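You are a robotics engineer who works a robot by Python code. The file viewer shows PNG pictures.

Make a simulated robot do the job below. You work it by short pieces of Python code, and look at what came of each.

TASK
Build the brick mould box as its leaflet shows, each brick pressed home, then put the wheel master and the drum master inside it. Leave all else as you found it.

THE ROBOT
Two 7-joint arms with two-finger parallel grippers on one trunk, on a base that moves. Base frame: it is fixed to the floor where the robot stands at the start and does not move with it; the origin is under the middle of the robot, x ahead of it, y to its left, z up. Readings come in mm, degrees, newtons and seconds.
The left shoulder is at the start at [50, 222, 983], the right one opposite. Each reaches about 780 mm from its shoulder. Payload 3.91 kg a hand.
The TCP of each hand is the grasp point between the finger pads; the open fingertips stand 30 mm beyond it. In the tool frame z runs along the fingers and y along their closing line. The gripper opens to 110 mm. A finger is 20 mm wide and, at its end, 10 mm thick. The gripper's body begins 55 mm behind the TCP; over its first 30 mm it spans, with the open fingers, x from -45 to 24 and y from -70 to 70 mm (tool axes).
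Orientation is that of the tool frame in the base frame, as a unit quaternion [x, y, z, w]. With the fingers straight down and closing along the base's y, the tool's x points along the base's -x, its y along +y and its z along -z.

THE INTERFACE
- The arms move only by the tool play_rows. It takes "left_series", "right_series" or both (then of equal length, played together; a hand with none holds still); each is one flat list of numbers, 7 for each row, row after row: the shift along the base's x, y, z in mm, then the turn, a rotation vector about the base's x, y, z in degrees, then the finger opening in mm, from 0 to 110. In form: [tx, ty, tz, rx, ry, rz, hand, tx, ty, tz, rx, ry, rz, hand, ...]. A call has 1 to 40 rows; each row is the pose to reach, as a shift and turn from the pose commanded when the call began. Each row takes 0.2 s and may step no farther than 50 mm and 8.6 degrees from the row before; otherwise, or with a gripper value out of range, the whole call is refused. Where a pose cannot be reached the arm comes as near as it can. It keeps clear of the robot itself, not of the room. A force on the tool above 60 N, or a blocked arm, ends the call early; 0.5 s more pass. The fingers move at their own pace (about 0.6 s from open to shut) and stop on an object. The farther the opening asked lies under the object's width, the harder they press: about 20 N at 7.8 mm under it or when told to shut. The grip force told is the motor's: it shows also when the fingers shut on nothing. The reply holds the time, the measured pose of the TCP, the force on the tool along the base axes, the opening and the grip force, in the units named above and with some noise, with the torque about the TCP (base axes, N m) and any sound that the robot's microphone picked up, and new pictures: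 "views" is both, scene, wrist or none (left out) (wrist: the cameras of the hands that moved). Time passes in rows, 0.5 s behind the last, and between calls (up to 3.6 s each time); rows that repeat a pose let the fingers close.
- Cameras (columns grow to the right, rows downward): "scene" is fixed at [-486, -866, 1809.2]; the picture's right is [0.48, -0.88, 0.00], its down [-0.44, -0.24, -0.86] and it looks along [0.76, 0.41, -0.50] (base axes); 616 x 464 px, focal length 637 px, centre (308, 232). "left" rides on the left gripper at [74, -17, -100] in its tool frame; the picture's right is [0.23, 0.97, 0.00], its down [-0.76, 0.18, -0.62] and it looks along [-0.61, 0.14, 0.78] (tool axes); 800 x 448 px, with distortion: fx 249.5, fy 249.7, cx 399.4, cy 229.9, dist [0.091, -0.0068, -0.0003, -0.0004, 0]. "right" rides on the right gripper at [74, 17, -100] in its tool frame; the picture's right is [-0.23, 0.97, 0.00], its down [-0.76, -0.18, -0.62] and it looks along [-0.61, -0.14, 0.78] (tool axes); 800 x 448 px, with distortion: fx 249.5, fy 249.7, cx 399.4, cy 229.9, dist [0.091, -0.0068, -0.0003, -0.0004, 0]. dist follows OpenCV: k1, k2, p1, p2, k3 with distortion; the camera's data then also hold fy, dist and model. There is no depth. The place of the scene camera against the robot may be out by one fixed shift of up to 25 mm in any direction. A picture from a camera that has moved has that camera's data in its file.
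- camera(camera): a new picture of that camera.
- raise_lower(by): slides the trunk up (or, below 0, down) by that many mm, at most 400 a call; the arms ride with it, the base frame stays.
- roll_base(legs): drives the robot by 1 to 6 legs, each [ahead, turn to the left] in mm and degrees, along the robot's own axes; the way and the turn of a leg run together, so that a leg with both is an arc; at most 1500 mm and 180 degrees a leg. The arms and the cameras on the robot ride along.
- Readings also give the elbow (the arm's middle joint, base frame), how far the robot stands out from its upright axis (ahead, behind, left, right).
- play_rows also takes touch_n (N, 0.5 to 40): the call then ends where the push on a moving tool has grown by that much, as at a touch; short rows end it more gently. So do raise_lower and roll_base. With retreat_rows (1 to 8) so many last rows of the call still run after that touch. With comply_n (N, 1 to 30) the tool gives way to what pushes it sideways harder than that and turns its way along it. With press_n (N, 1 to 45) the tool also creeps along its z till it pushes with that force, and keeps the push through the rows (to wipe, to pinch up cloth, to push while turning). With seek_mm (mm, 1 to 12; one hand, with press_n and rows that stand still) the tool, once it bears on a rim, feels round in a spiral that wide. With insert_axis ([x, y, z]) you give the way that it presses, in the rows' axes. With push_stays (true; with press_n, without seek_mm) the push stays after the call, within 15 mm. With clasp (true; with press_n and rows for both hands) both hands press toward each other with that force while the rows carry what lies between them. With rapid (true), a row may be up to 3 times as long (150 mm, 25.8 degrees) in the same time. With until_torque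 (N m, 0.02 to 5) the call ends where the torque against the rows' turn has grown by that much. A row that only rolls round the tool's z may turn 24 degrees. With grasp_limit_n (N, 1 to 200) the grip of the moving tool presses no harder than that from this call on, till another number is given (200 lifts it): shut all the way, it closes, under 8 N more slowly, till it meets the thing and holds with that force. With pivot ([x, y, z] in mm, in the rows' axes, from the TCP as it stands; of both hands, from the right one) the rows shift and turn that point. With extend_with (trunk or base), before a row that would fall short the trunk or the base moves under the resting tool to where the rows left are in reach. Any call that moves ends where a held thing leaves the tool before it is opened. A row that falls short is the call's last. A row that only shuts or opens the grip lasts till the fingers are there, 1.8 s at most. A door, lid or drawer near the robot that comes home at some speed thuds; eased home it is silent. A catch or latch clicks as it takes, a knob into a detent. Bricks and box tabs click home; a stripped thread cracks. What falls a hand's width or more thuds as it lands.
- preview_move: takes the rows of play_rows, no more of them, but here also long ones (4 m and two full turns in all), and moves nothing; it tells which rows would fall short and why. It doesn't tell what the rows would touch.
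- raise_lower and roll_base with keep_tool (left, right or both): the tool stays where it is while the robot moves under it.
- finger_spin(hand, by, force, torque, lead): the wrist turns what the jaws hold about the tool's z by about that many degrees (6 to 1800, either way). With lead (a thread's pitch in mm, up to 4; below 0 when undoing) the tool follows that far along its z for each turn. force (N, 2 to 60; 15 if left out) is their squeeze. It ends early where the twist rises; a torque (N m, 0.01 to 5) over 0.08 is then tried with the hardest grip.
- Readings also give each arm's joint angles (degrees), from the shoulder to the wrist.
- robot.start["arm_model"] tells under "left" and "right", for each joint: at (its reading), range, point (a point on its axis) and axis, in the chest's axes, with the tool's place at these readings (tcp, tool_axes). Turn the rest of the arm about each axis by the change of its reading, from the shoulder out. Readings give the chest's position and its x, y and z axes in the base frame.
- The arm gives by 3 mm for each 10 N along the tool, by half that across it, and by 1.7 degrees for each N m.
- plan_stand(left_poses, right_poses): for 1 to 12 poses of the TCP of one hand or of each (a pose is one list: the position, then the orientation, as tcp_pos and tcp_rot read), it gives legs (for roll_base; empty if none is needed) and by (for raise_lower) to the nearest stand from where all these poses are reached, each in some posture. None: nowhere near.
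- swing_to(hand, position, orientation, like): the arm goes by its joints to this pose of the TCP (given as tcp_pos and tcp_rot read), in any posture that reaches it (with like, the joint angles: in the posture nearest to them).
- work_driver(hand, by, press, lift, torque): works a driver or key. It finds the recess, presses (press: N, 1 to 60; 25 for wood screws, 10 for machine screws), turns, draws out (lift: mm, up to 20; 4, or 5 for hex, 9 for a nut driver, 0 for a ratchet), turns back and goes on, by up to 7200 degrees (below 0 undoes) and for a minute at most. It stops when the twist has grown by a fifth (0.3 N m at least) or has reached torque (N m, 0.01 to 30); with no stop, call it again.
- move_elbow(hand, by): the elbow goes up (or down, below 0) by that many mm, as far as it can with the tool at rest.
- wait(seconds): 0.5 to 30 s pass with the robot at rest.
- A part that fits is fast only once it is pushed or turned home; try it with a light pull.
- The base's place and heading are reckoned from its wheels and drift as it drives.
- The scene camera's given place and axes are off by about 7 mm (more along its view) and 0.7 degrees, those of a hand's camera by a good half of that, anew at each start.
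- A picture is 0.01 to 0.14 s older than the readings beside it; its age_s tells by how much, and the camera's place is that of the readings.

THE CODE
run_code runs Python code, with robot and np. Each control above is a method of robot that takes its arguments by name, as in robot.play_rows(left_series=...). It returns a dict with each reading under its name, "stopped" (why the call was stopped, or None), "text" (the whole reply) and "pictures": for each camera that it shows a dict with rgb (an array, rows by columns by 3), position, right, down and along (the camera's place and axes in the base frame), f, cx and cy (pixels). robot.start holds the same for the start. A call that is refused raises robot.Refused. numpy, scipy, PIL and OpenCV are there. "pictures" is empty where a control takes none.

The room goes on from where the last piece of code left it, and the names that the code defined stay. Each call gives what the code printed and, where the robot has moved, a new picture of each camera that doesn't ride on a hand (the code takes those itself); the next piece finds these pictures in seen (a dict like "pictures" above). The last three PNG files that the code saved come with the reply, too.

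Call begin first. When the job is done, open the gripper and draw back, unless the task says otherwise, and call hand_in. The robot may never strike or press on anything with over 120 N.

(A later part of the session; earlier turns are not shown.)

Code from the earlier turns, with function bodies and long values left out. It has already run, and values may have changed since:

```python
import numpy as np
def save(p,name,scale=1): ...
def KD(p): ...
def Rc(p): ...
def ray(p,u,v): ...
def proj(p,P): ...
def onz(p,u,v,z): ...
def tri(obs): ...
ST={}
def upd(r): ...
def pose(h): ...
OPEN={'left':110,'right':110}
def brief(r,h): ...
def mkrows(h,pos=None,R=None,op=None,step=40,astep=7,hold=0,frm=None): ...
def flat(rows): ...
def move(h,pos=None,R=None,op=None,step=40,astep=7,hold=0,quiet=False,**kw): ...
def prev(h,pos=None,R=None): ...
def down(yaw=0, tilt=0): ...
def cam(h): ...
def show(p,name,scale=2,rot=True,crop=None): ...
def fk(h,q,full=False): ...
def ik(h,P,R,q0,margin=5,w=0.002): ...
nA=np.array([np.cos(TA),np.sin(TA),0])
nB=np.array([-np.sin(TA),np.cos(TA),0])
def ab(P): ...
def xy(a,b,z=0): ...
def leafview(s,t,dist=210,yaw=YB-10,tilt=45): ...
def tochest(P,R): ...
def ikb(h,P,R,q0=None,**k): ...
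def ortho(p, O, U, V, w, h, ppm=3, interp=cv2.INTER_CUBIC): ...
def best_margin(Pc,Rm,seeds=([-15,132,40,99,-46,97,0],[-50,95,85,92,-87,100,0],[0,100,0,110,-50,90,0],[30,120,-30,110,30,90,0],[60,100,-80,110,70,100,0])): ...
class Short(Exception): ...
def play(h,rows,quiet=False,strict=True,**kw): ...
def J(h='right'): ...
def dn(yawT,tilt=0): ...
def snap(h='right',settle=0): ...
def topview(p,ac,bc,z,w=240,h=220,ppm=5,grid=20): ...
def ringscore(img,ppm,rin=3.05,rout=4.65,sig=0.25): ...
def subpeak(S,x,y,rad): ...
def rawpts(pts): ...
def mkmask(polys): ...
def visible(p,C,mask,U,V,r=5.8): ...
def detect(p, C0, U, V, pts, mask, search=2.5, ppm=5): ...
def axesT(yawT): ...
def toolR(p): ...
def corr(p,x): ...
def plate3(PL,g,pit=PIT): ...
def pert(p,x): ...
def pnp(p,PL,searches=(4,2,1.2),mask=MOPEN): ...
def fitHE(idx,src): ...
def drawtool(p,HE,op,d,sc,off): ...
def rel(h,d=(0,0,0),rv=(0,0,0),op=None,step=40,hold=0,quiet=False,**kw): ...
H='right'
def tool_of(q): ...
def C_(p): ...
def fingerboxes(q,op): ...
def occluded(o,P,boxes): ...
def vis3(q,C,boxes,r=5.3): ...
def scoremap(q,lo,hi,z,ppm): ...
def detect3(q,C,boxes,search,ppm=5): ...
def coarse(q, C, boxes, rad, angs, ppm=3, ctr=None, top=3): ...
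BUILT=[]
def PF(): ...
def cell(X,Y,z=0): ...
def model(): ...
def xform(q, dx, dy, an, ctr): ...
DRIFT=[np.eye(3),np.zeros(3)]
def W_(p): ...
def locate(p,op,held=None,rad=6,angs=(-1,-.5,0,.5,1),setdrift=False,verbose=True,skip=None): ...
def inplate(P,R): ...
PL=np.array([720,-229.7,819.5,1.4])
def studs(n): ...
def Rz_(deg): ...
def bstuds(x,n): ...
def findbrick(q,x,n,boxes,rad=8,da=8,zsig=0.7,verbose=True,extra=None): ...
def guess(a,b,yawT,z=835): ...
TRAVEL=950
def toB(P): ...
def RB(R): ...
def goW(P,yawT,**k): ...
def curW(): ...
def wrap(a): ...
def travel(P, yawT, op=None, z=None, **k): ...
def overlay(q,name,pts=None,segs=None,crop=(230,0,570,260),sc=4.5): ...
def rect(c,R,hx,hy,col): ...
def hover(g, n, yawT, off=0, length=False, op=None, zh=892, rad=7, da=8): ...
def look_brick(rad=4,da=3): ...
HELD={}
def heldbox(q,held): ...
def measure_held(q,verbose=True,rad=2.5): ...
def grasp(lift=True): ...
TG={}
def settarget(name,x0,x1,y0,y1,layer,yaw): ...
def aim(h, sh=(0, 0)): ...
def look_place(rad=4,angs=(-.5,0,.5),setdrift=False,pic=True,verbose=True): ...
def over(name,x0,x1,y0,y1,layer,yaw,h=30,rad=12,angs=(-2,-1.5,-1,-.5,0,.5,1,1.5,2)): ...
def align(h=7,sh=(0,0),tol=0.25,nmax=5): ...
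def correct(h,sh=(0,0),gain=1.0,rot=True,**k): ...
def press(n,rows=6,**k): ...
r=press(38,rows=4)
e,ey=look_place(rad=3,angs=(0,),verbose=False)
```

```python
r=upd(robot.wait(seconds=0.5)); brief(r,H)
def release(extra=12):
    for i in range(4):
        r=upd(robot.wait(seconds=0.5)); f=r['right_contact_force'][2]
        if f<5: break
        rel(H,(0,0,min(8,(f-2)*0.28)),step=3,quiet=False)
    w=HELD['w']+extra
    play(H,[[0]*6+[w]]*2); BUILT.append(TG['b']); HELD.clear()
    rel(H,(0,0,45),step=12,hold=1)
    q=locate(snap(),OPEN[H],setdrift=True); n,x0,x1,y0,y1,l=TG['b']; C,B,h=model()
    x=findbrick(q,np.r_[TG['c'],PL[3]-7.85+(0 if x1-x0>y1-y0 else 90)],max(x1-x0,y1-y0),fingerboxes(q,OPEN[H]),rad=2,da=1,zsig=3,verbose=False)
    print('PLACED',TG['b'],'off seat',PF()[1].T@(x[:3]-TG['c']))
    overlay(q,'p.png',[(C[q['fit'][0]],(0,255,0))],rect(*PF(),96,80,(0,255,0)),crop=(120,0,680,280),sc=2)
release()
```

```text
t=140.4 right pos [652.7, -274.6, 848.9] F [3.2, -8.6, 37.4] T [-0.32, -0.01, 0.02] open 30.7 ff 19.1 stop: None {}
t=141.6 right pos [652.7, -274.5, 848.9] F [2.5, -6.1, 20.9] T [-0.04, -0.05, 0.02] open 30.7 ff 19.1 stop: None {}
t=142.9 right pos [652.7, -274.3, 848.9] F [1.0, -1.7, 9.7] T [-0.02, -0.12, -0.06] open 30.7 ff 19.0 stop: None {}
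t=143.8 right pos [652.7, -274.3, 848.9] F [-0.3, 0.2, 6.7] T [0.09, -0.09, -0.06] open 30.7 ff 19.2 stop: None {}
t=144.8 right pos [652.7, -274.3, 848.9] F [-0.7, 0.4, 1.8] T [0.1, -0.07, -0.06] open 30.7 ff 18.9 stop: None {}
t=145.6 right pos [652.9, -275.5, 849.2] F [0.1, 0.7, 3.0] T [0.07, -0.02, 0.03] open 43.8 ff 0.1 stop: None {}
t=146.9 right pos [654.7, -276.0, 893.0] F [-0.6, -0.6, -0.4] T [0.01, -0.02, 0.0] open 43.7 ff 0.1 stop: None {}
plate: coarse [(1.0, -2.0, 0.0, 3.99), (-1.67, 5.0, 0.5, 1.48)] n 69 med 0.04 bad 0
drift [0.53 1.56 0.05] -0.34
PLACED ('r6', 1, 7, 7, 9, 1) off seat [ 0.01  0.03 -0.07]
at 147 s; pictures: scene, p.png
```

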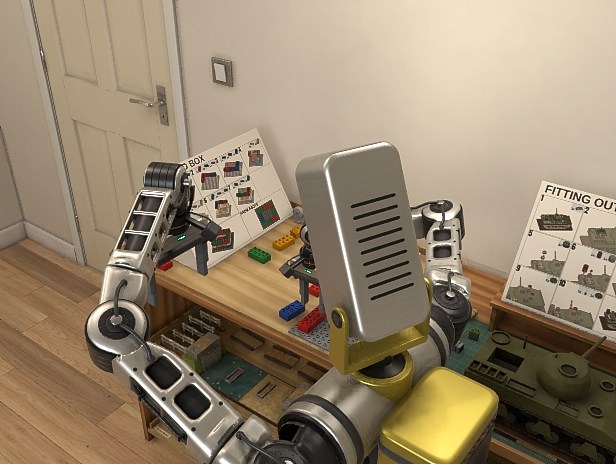

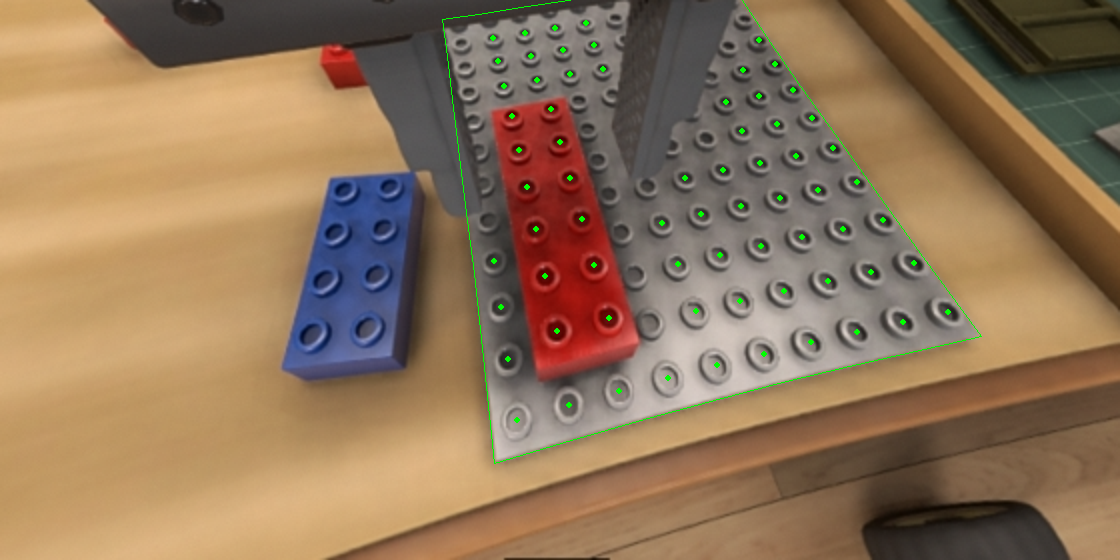

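```python
def release(extra=12):
    for i in range(4):
        r=upd(robot.wait(seconds=0.5)); f=r['right_contact_force'][2]
        if f<4.5: break
        rel(H,(0,0,min(14,(f-2)*0.36)),step=4,quiet=True)
    w=HELD['w']+extra; print('force at release',r['right_contact_force'])
    play(H,[[0]*6+[w]]*2,quiet=True); BUILT.append(TG['b']); HELD.clear()
    rel(H,(0,0,45),step=12,hold=1,quiet=True)
    q=locate(snap(),OPEN[H],setdrift=True); n,x0,x1,y0,y1,l=TG['b']; C,B,h=model()
    x=findbrick(q,np.r_[TG['c'],PL[3]-7.85+(0 if x1-x0>y1-y0 else 90)],max(x1-x0,y1-y0),fingerboxes(q,OPEN[H]),rad=2,da=1,zsig=3,verbose=False)
    print('PLACED',TG['b'],'off seat',PF()[1].T@(x[:3]-TG['c']))
    overlay(q,'d.png',[(C[q['fit'][0]],(0,255,0))],rect(*PF(),96,80,(0,255,0)),crop=(120,0,680,280),sc=2)
hover(guess(685.7,-116,-6.9),4,-6.9,op=44)
```

```text
t=149.8 right pos [665.2, -210.0, 890.9] F [-0.3, 0.0, 0.9] T [-0.01, -0.04, -0.04] open 43.7 ff 0.2 stop: None {}
J [98.9, 53.8, -111.4, 76.0, -81.5, 77.6, -63.4] elbow [ 762.05 -388.86] 1139.2 chest [ 310.53 -623.94] 1117.5
brick [ 686.07 -114.74] z 832.43 yawT -7.23 coarse [(0.5, 1.25, 0.0, 3.73), (-6.75, 2.5, 0.0, 1.16)] n 8 med 0.06 max 0.14
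to grasp [ -2.94   1.57 -46.2 ] [ 0.06  0.19 -0.14]
at 150 s; pictures: scene, h.png
```

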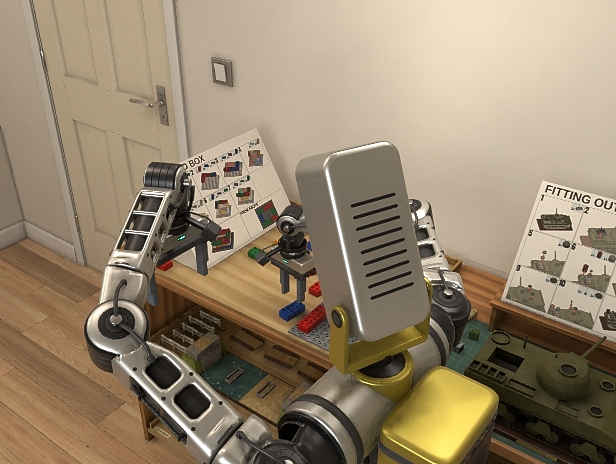

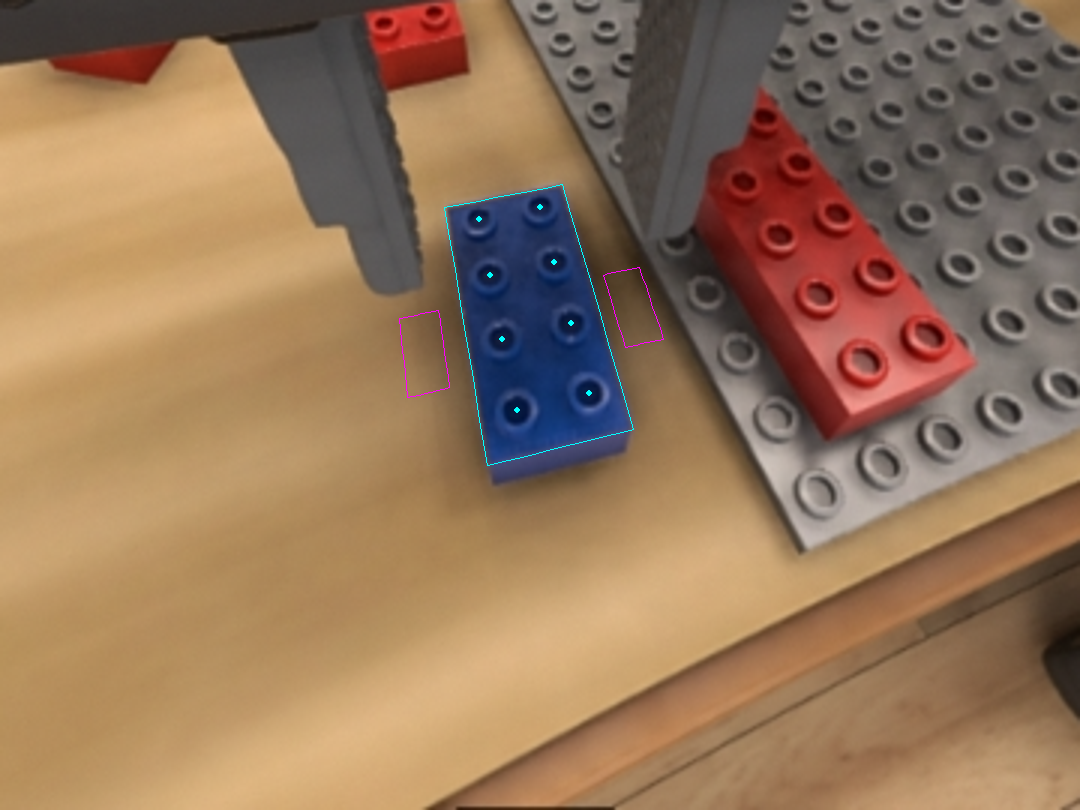

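```python
def align(away=(0,0),tol=0.5,h=6.5):
    away=np.array(away,float)
    correct(12,2.5*away,touch_n=5); e,ey=look_place(rad=3,angs=(0,),verbose=False)
    if ST['stopped']: raise Short('touch while coming down')
    sh=0.2*away
    for i in range(6):
        userot=abs(ey)>0.3 or np.abs(TG['tl'][:2]).max()>0.5
        correct(h+(1.5 if i==0 else 0),sh+(0.4*away if i==0 else 0),gain=1 if i==0 else 0.7,rot=userot); e,ey=look_place(rad=3,angs=(0,),verbose=False)
        if i>0 and np.abs(e[:2]-sh).max()<tol and abs(ey)<0.3: break
    print('F',ST['right_contact_force'])
def seat(n=None):
    n=n or (40 if HELD['n']==6 else 32)
    O,Rp=PF(); d=DRIFT[0].T@Rp@np.r_[-0.5*TG['e'][:2],-(TG['e'][2]-2)]
    rel(H,d,step=0.7,hold=1,touch_n=5,quiet=True); e,ey=look_place(rad=3,angs=(0,),verbose=False)
    if np.abs(e[:2]).max()>0.9 or e[2]>5.2: print('NOT LINED UP'); return False
    r=press(12,rows=3); r=press(n,rows=5); e,ey=look_place(rad=3,angs=(0,),verbose=False)
    return e[2]<0.6
grasp()
over('b4c',7,11,7,9,1,0); align((1,0))
```

```text
brick [ 685.42 -113.19] z 833.38 yawT -7.29 coarse [(0.0, 1.25, 0.0, 3.31), (-3.0, -3.0, -2.0, -9.0)] n 8 med 0.04 max 0.10
to grasp [ -1.22  -0.08 -10.95] [-0.38 -0.1  -0.18]
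t=151.8 right pos [661.3, -208.8, 845.6] F [-0.3, -0.6, -0.3] T [0.01, -0.02, -0.01] open 43.7 ff 0.1 stop: None {}
t=153.2 right pos [661.3, -208.7, 845.5] F [0.3, -0.5, -0.1] T [0.01, 0.0, 0.01] open 30.5 ff 18.9 stop: None {}
t=154.8 right pos [661.5, -209.4, 890.6] F [0.2, -0.5, -0.8] T [0.04, 0.0, 0.02] open 30.5 ff 18.5 stop: None {}
brick [ 685.27 -115.  ] z 878.38 yawT -7.29 coarse [(0.75, 0.0, 0.0, 3.56), (-2.5, -2.5, -2.0, -9.0)] n 8 med 0.05 max 0.16
held in tool [-0.51  0.21 12.41] yaw -0.11
t=157.8 right pos [736.6, -286.4, 878.6] F [-0.5, -0.5, -0.5] T [-0.06, 0.0, 0.02] open 30.5 ff 18.7 stop: None {}
J [100.5, 70.3, -113.5, 84.2, -85.1, 76.9, -79.9] elbow [ 807.59 -462.13] 1131.3 chest [ 309.65 -624.16] 1118.9
plate: coarse [(-0.67, 0.33, 0.0, 4.86), (12.0, -0.67, 2.0, 1.79)] n 58 med 0.06 bad 0
drift [ 1.19  0.84 -0.42] -0.24
  brick vs seat [ 3.44 -1.22 27.22] yaw 0.15 tilt [-0.06  0.05] held [-0.34  0.26 12.1 ]
  brick vs seat [ 2.09  0.58 13.16] yaw 0.15 tilt [-0.03  0.06] held [-0.29  0.28 12.03]
  brick vs seat [ 0.59 -0.11  8.15] yaw 0.13 tilt [0.02 0.07] held [-0.32  0.28 12.08]
  brick vs seat [-0.09  0.92  6.49] yaw 0.14 tilt [0.02 0.07] held [-0.34  0.27 12.11]
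  brick vs seat [-0.2  -1.06  6.28] yaw 0.15 tilt [0.   0.08] held [-0.34  0.28 12.11]
  brick vs seat [ 0.69 -0.38  6.34] yaw 0.12 tilt [0.01 0.07] held [-0.32  0.28 12.08]
F [0.1, -0.3, -0.5]
at 162 s; pictures: scene, h.png, p.png
```

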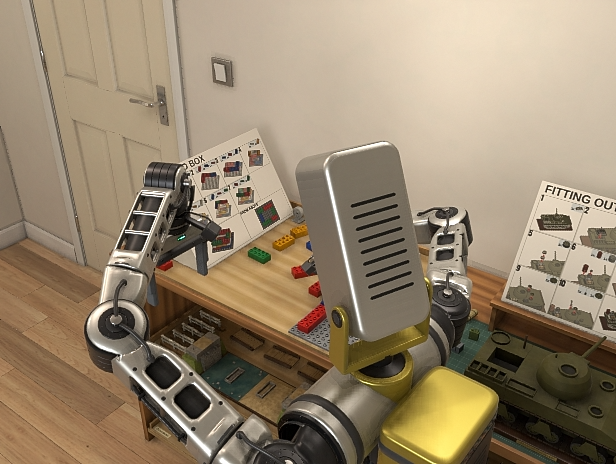

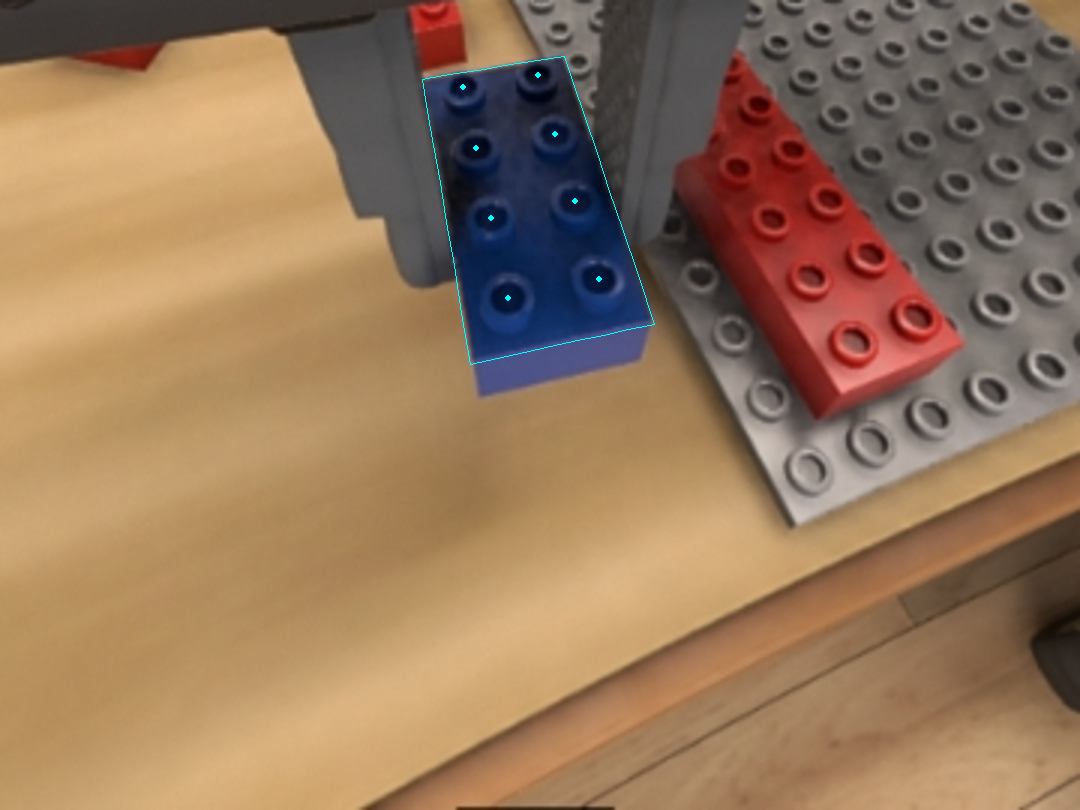

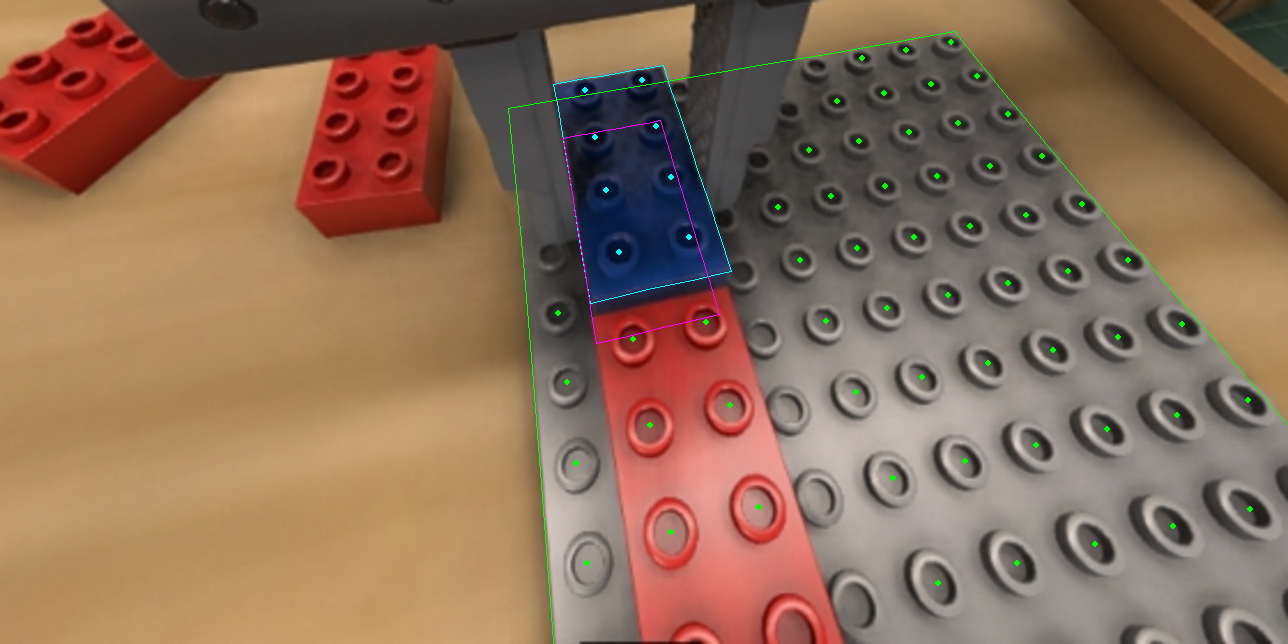

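```python
if seat():
    release()
    hover(guess(811.2,-112.5,-2.6),4,-2.6,op=44)
```

```text
brick vs seat [0.58 0.55 4.96] yaw 0.15 tilt [0.06 0.23] held [-0.45  0.25 12.26]
t=164.6 right pos [733.5, -283.8, 855.5] F [-0.2, -0.8, 10.4] T [-0.12, 0.12, -0.04] open 30.5 ff 18.9 stop: None {}
t=165.8 right pos [734.3, -284.2, 854.6] F [1.0, -5.7, 31.4] T [-0.23, 0.02, 0.02] open 31.0 ff 19.1 stop: None {}
  brick vs seat [0.92 0.48 4.37] yaw 0.00 tilt [ 0.35 -0.06] held [-0.87  0.22 11.17]
at 166 s; pictures: scene, p.png
```

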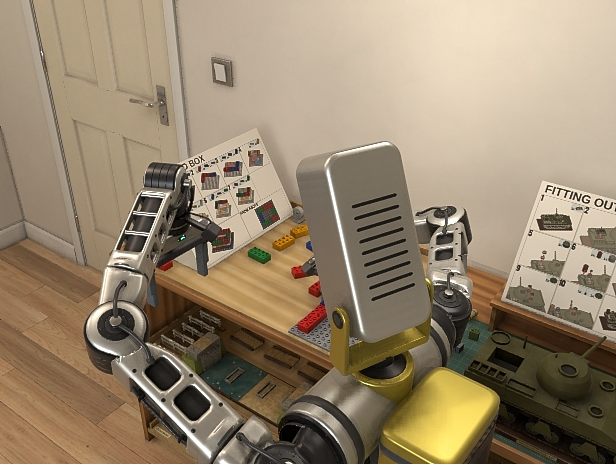

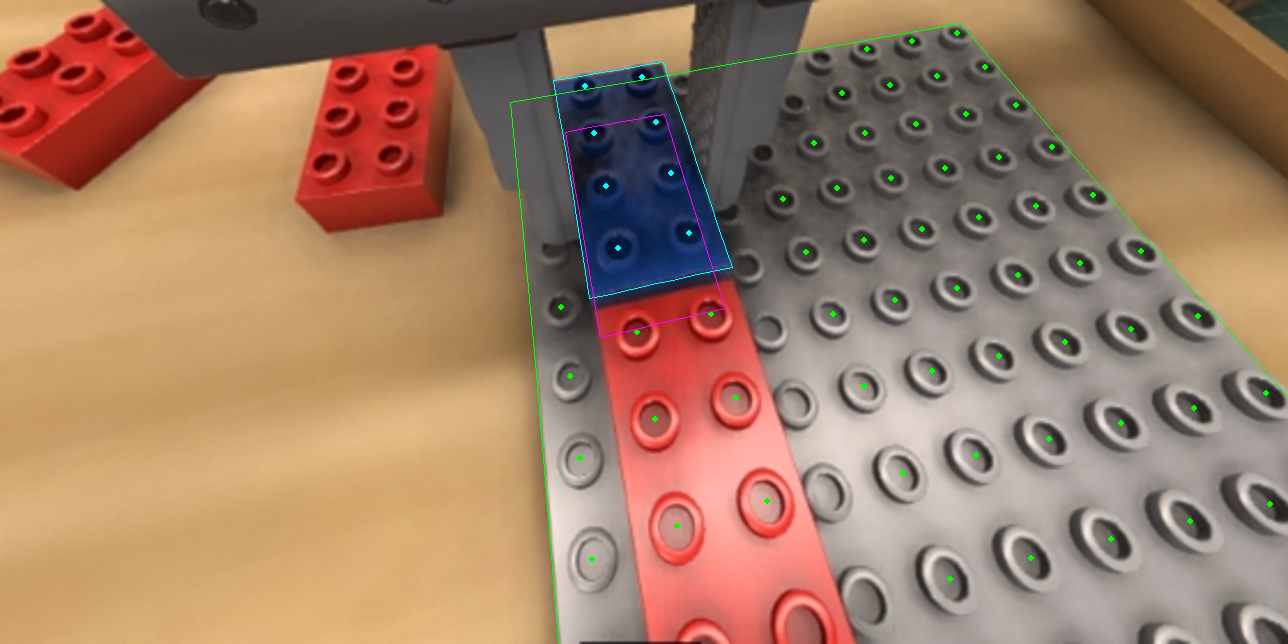

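```python
def unload(to=3):
    for i in range(4):
        r=upd(robot.wait(seconds=0.5)); f=r['right_contact_force'][2]
        if f<to+2: break
        rel(H,(0,0,min(14,(f-to)*0.36)),step=4,quiet=True)
    print('unloaded',ST['right_contact_force'])
unload(); look_place(rad=3,angs=(0,),verbose=False)
r=play(H,[[0]*6+[OPEN[H]]]*2,press_n=32,seek_mm=2); look_place(rad=3,angs=(0,),setdrift=True)
```

```text
unloaded [-0.7, 0.8, 4.4]
  brick vs seat [0.87 0.55 4.42] yaw 0.13 tilt [ 0.19 -0.07] held [-0.82  0.25 11.09]
t=185.1 right pos [733.9, -283.1, 853.0] F [-1.9, 1.9, 6.6] T [-0.08, 0.01, -0.07] open 30.9 ff 19.5 stop: None {}
  >> ['the right tool went since the first touch: [1.5, 0.8, -1.4]']
plate: coarse [(2.33, 1.67, 0.0, 4.59), (-3.0, -3.0, 0.0, -9.0)] n 58 med 0.05 bad 0
drift [-1.45 -0.59 -0.49] 0.12
  brick vs seat [-0.33 -0.    3.11] yaw -0.15 tilt [0.37 0.07] held [-0.68  0.26 10.97]
at 185 s; pictures: scene, p.png
```

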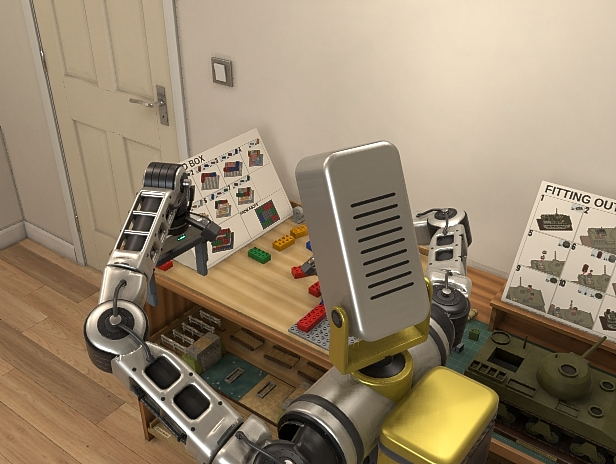

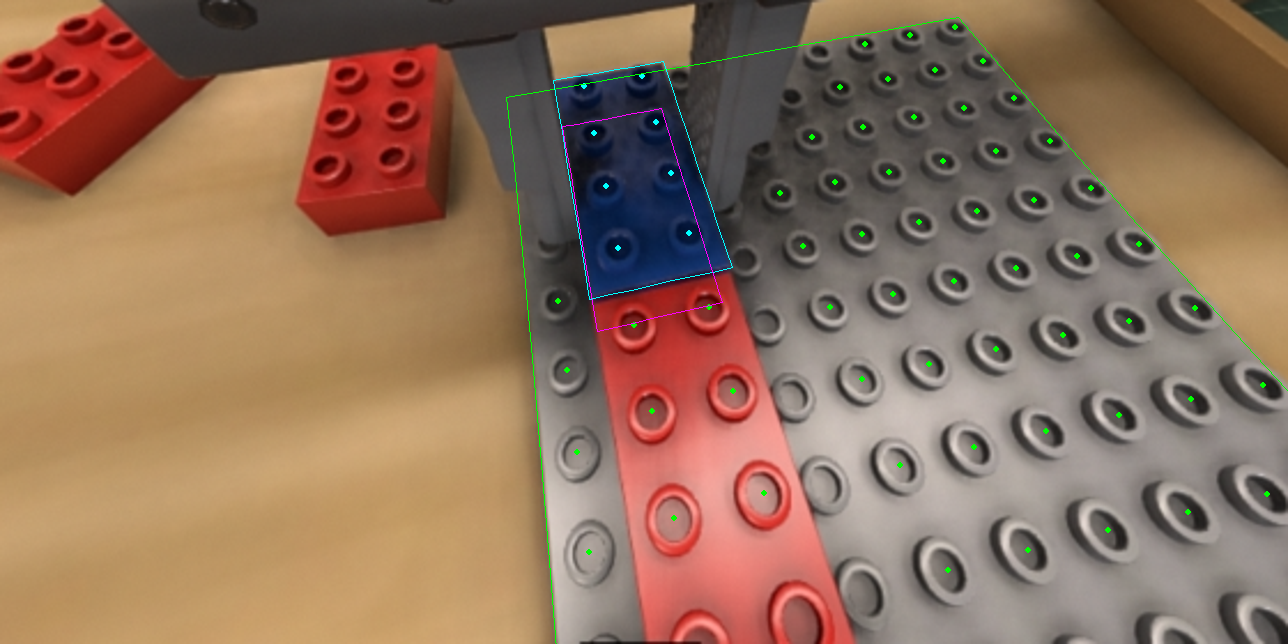

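```python
r=press(30,rows=5); e,ey=look_place(rad=3,angs=(0,),verbose=False)
if e[2]<0.6:
    release()
    hover(guess(811.2,-112.5,-2.6),4,-2.6,op=44)
```

```text
t=186.3 right pos [735.8, -282.9, 849.8] F [0.3, -3.5, 29.8] T [-0.21, 0.05, -0.14] open 30.9 ff 19.2 stop: None {'heard': 'click'}
  >> ['heard: click']
  brick vs seat [-0.35 -0.12  0.6 ] yaw -0.02 tilt [0.82 0.07] held [-0.67  0.27 10.97]
force at release [-0.9, 0.5, 3.4]
plate: coarse [(1.0, -1.67, 0.5, 4.18), (0.33, 5.33, 0.5, 1.53)] n 76 med 0.06 bad 0
drift [-2.11  1.12 -0.11] -0.24
PLACED ('b4c', 7, 11, 7, 9, 1) off seat [-0.04  0.06  0.04]
t=194.1 right pos [792.9, -222.2, 894.0] F [0.0, 0.2, 0.0] T [0.0, -0.05, 0.03] open 44.8 ff 0.1 stop: None {}
J [95.3, 55.5, -108.8, 52.2, -79.0, 80.4, -92.8] elbow [ 769.34 -394.12] 1126.5 chest [ 309.6  -624.57] 1114.8
brick [ 808.14 -111.11] z 832.46 yawT -2.77 coarse [(-2.75, 1.75, 0.0, 4.04), (7.0, 3.0, 0.0, 1.27)] n 8 med 0.02 max 0.12
to grasp [ -5.45   1.07 -47.95] [-0.16  0.26 -0.19]
at 194 s; pictures: scene, p.png, d.png, h.png
```

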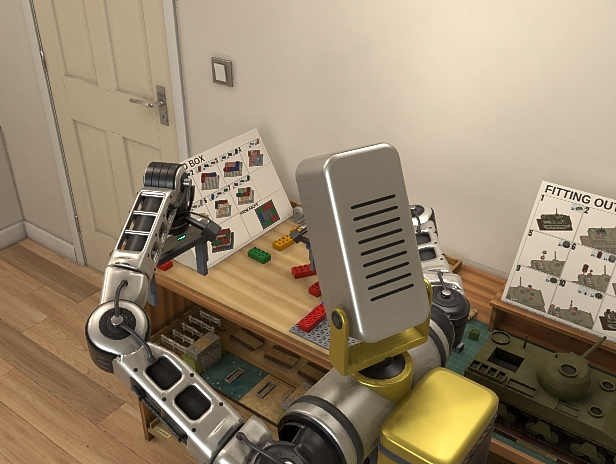

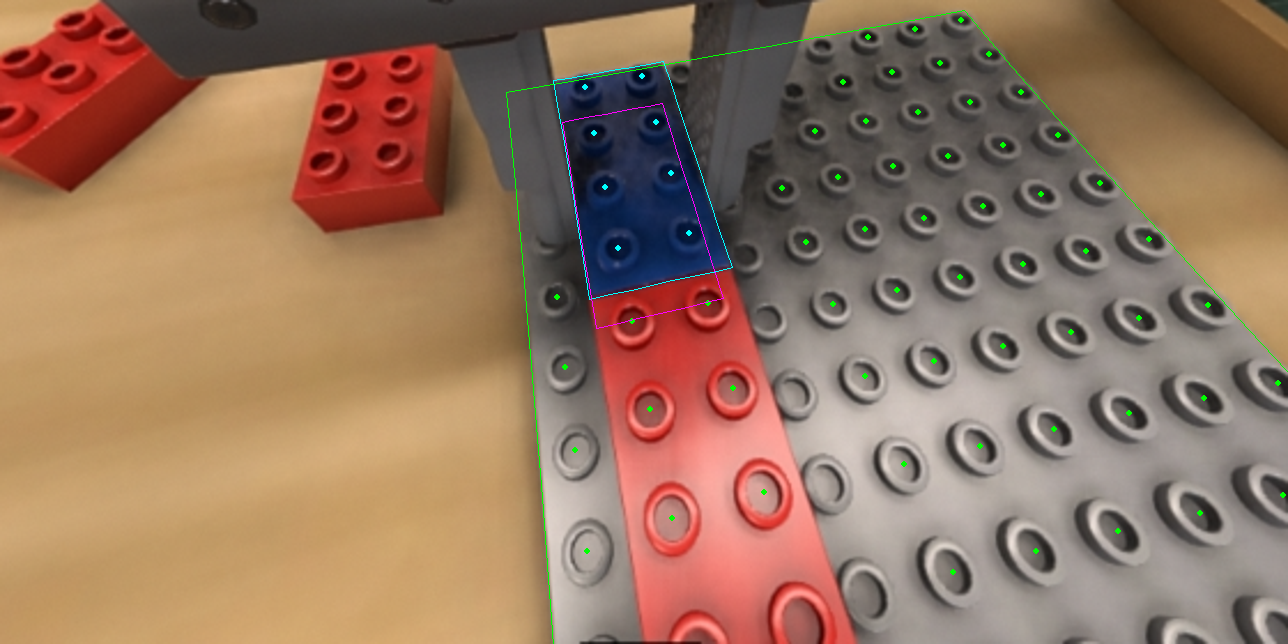

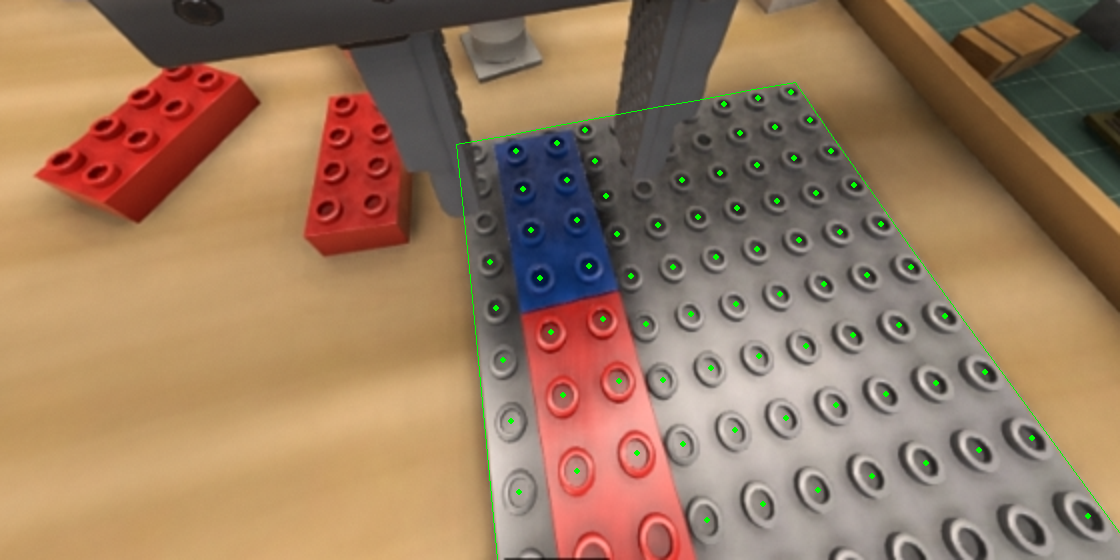

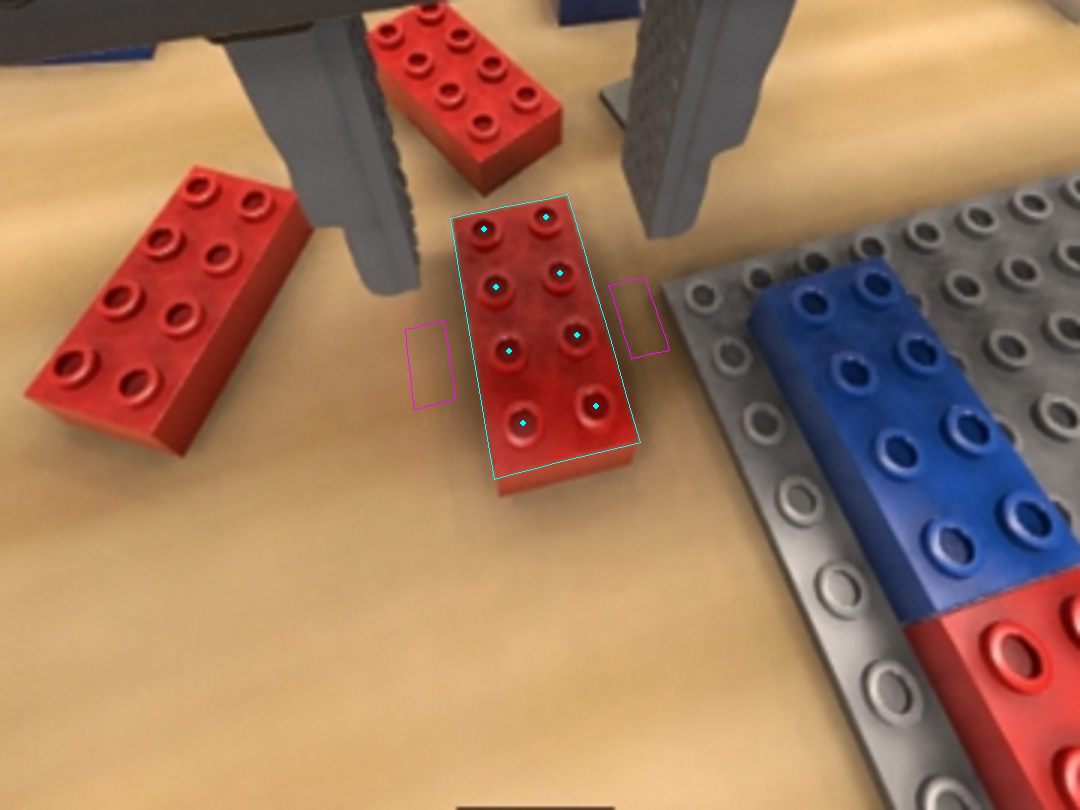

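```python
def play(h,rows,quiet=False,strict=True,**kw):
    r=upd(robot.play_rows(**{h+'_series':flat(rows)},**kw)); OPEN[h]=rows[-1][6]
    touch=bool(r['stopped']) and 'as much as was asked' in r['stopped']
    if not quiet or (r['stopped'] and not touch): brief(r,h)
    extra=[l for l in r['text'].split('\n') if not l.startswith(('time','left_','right_','trunk travel','robot x','stands out','chest ','stops so far')) and 'joints allow' not in l and 'as much as was asked' not in l]
    if extra: print('  >>',extra)
    if strict and ('out of reach' in r['text'] or (r['stopped'] and not touch)): raise Short(r['text'])
    return r
def LP(**k): return look_place(rad=3,angs=(0,),verbose=False,**k)
def align(away=(0,0)):
    away=np.array(away,float)
    correct(12,2.5*away,touch_n=5); st=ST['stopped']; e,ey=LP()
    if st: raise Short('touch while coming down')
    for i in range(3):
        userot=abs(ey)>0.25 or np.abs(TG['tl'][:2]).max()>0.5
        correct(8-i*0.5,0.4*away,gain=1 if i==0 else 0.7,rot=userot); e,ey=LP()
        if np.abs(e[:2]-0.4*away).max()<0.9 and abs(ey)<0.25: break
def seat(n=None,tries=10,tol=0.42):
    n=n or (40 if HELD['n']==6 else 32); O,Rp=PF(); M=DRIFT[0].T@Rp
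    rel(H,M@np.r_[-0.6*TG['e'][:2],0],hold=0,quiet=True)
    for i in range(tries):
        r=rel(H,(0,0,-(TG['e'][2]-2.5) if i==0 else -5),step=0.7,hold=1,touch_n=3,quiet=True); e,ey=LP()
        if e[2]>6: print('HIGH'); return False
        if np.abs(e[:2]).max()<tol or e[2]<3.9:
            press(10,rows=3,quiet=True); e,ey=LP()
            if e[2]<4.05 and np.abs(e[:2]).max()<0.55: break
            unload(1)
        rv=np.array([0,0,-ey if abs(ey)>0.2 else 0])
        play(H,[[0,0,2,0,0,0,OPEN[H]],list(M@np.r_[-0.8*e[:2],2.5])+list(rv)+[OPEN[H]]],quiet=True)
    else: print('NOT LINED UP'); return False
    r=press(n,rows=5); e,ey=LP()
    return e[2]<1.0
grasp()
over('r4c',1,3,3,7,1,-90); align((0,-1))
```

```text
brick [ 808.42 -110.87] z 833.03 yawT -2.89 coarse [(0.75, 0.0, 0.0, 3.86), (-3.0, -3.0, -2.0, -9.0)] n 8 med 0.04 max 0.10
to grasp [  0.55   0.16 -11.  ] [ 0.16 -0.17 -0.27]
t=196.4 right pos [787.7, -221.4, 846.1] F [0.1, -0.7, -0.3] T [0.0, 0.02, 0.03] open 44.8 ff 0.1 stop: None {}
t=197.8 right pos [787.4, -221.8, 846.1] F [-0.2, -0.1, 0.3] T [0.02, 0.03, 0.0] open 30.4 ff 19.4 stop: None {}
t=199.4 right pos [786.9, -220.5, 891.8] F [-0.2, -0.9, 0.4] T [0.01, 0.03, -0.04] open 30.4 ff 18.5 stop: None {}
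brick [ 808.1  -109.95] z 878.88 yawT -2.88 coarse [(0.25, 0.0, 0.0, 3.82), (-2.5, -2.5, -2.0, -9.0)] n 8 med 0.06 max 0.12
held in tool [ 0.02  0.24 12.23] yaw 0.23
t=204.5 right pos [620.5, -319.1, 882.2] F [-0.2, -0.7, -1.0] T [-0.02, 0.02, -0.01] open 30.4 ff 19.2 stop: None {}
J [103.1, 71.7, -113.7, 109.8, -89.9, 78.0, 35.2] elbow [ 811.07 -470.53] 1128.0 chest [ 310.03 -624.71] 1113.8
plate: coarse [(1.0, 0.33, 0.0, 5.22), (-12.0, 4.0, -2.0, 2.01)] n 67 med 0.05 bad 0
drift [-3.23  1.42 -0.09] -0.31
  brick vs seat [-0.43  0.54 30.04] yaw 0.17 tilt [-0.03  0.08] held [-0.09  0.09 12.51]
  brick vs seat [ 0.77 -3.22 12.41] yaw 0.10 tilt [-0.04  0.13] held [-0.12  0.08 12.55]
  brick vs seat [ 0.43 -0.15  7.87] yaw 0.14 tilt [-0.07  0.13] held [-0.12  0.07 12.56]
at 207 s; pictures: scene, h.png, p.png
```

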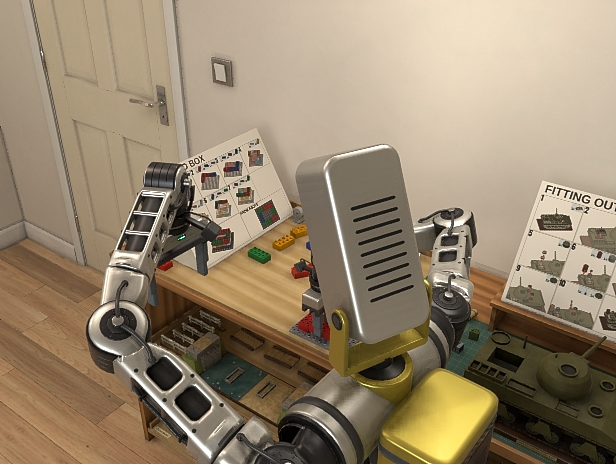

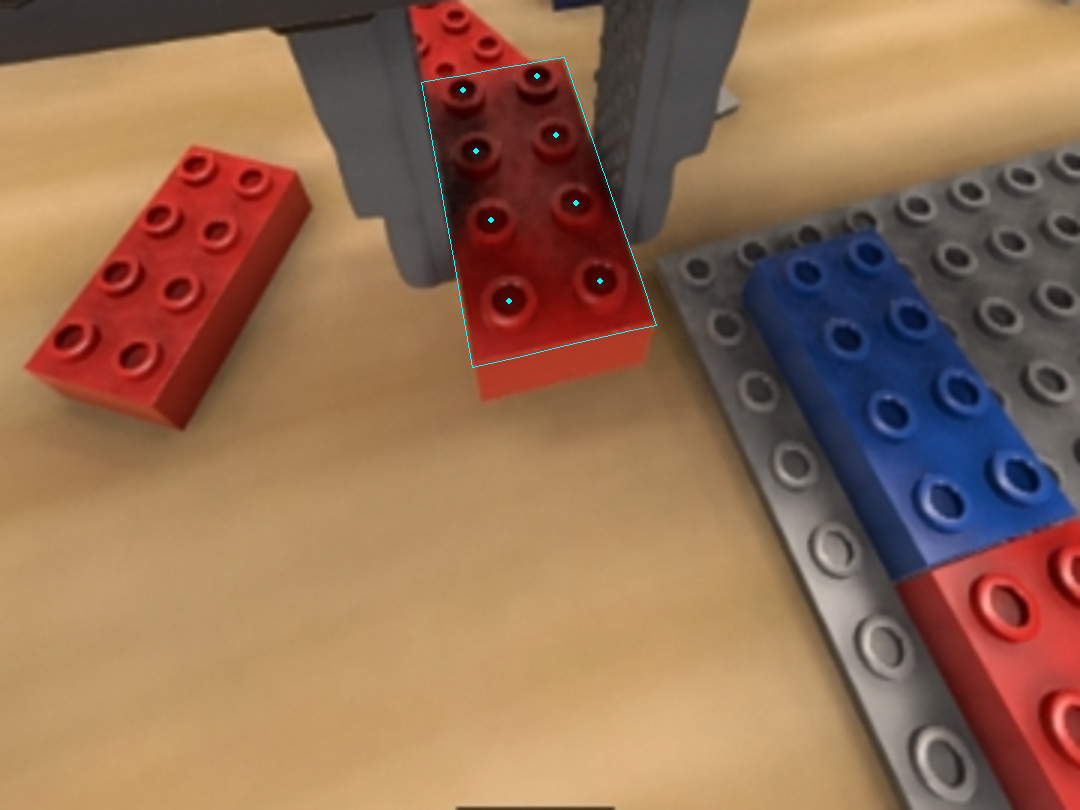

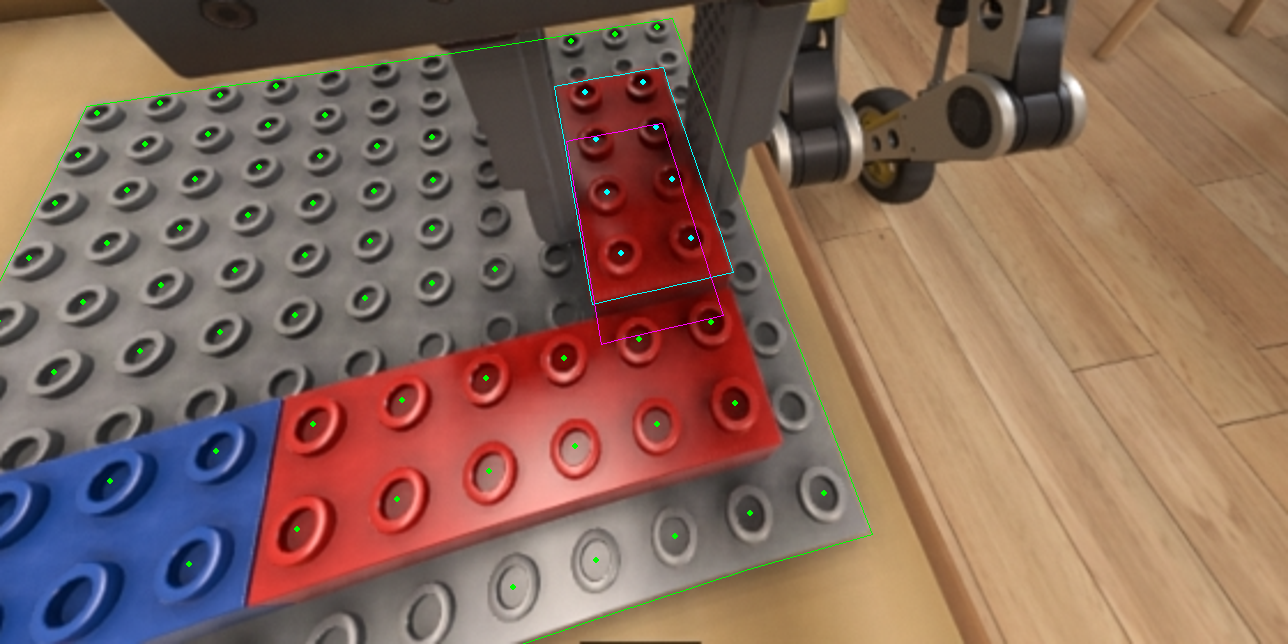

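```python
if seat(): release()
```

```text
brick vs seat [ 0.   -0.02  3.41] yaw -0.00 tilt [-0.02  0.17] held [-0.16  0.09 12.6 ]
  brick vs seat [-0.06  0.01  3.19] yaw -0.01 tilt [-0.04  0.05] held [-0.15  0.1  12.57]
t=211.4 right pos [619.7, -318.9, 849.5] F [2.7, -7.2, 33.1] T [-0.26, -0.05, 0.04] open 30.4 ff 19.6 stop: None {'heard': 'click'}
  >> ['heard: click']
  brick vs seat [-0.07  0.16  0.07] yaw -0.09 tilt [ 0.2  -0.07] held [-0.24  0.15 11.3 ]
force at release [0.5, -0.6, 2.5]
plate: coarse [(-0.33, 0.67, 0.0, 4.62), (-6.0, -6.0, -1.0, -9.0)] n 76 med 0.06 bad 0
drift [-2.87  0.95  0.15] -0.28
PLACED ('r4c', 1, 3, 3, 7, 1) off seat [-0.11  0.12  0.01]
at 217 s; pictures: scene, p.png, d.png
```

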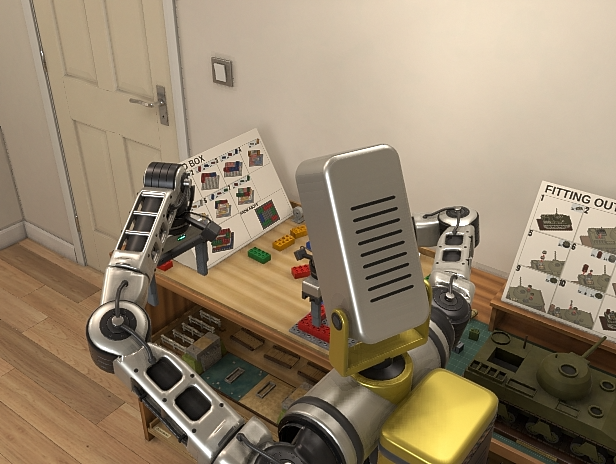

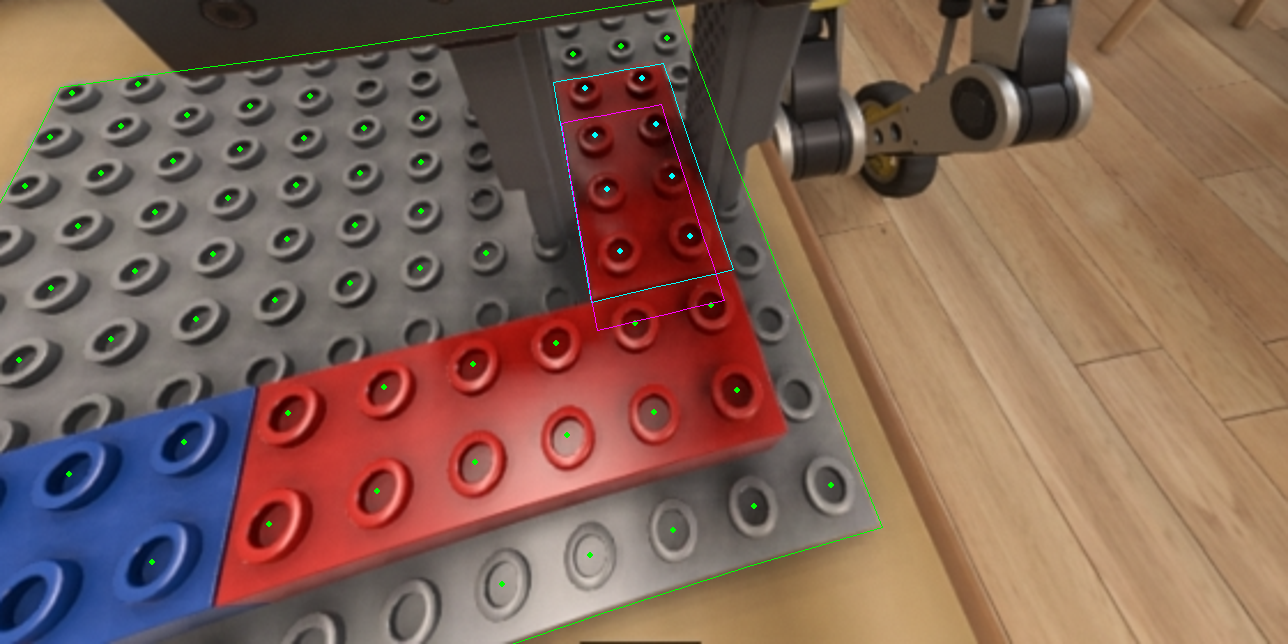

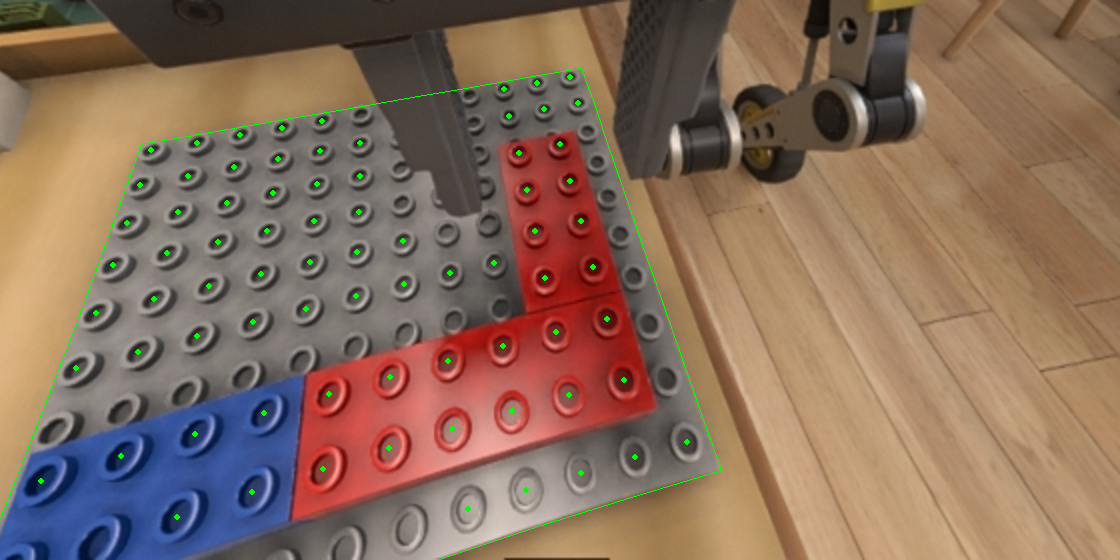

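```python
def chestW():
    c=DRIFT[0]@np.array(ST['chest position'])+DRIFT[1]; x=DRIFT[0]@np.array(ST['chest axes'][0])
    return ab(c),np.degrees(np.arctan2(x@nB,x@nA))
def up(z=None):
    z=z or TRAVEL; P,_=curW()
    if P[2]<z-3: rel(H,(0,0,z-P[2]),step=25,quiet=True)
def drive(bt,at=309):
    up(); (a,b),hd=chestW(); db=bt-b
    P,_=curW(); assert ab(P)[1]+db<190 or P[2]>1130, 'hand would come near the leaflet'
    assert ab(P)[1]+db>-420
    want=90+np.clip(-np.degrees(np.arctan((at-a)/db)),-2,2) if abs(db)>150 else hd
    legs=([[0,float(want-hd)]] if abs(want-hd)>0.8 else [])+[[float(db),0]]
    r=upd(robot.roll_base(legs=legs)); print('drove',legs,r['stopped'],chestW())
    if r['stopped']: raise Short(r['text'])
    upd(robot.wait(seconds=1.0))
drive(-565)
travel(xy(870,-130,960),0,op=82)
pa=snap(); topview(W_(pa),920,-100,832,w=330,h=330,ppm=3.3).save('b.png')
```

```text
drove [[57.326610876866994, 0]] None (array([ 307.08, -564.19]), np.float64(89.16382656010498))
t=224.2 right pos [846.2, -248.4, 958.7] F [0.0, 0.3, 0.3] T [0.03, 0.03, 0.0] open 81.8 ff 0.0 stop: None {}
J [104.5, 71.6, -104.1, 64.4, -85.8, 92.0, -98.3] elbow [ 810.36 -410.47] 1139.7 chest [ 310.19 -565.84] 1115.4
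at 224 s; pictures: scene, b.png
```

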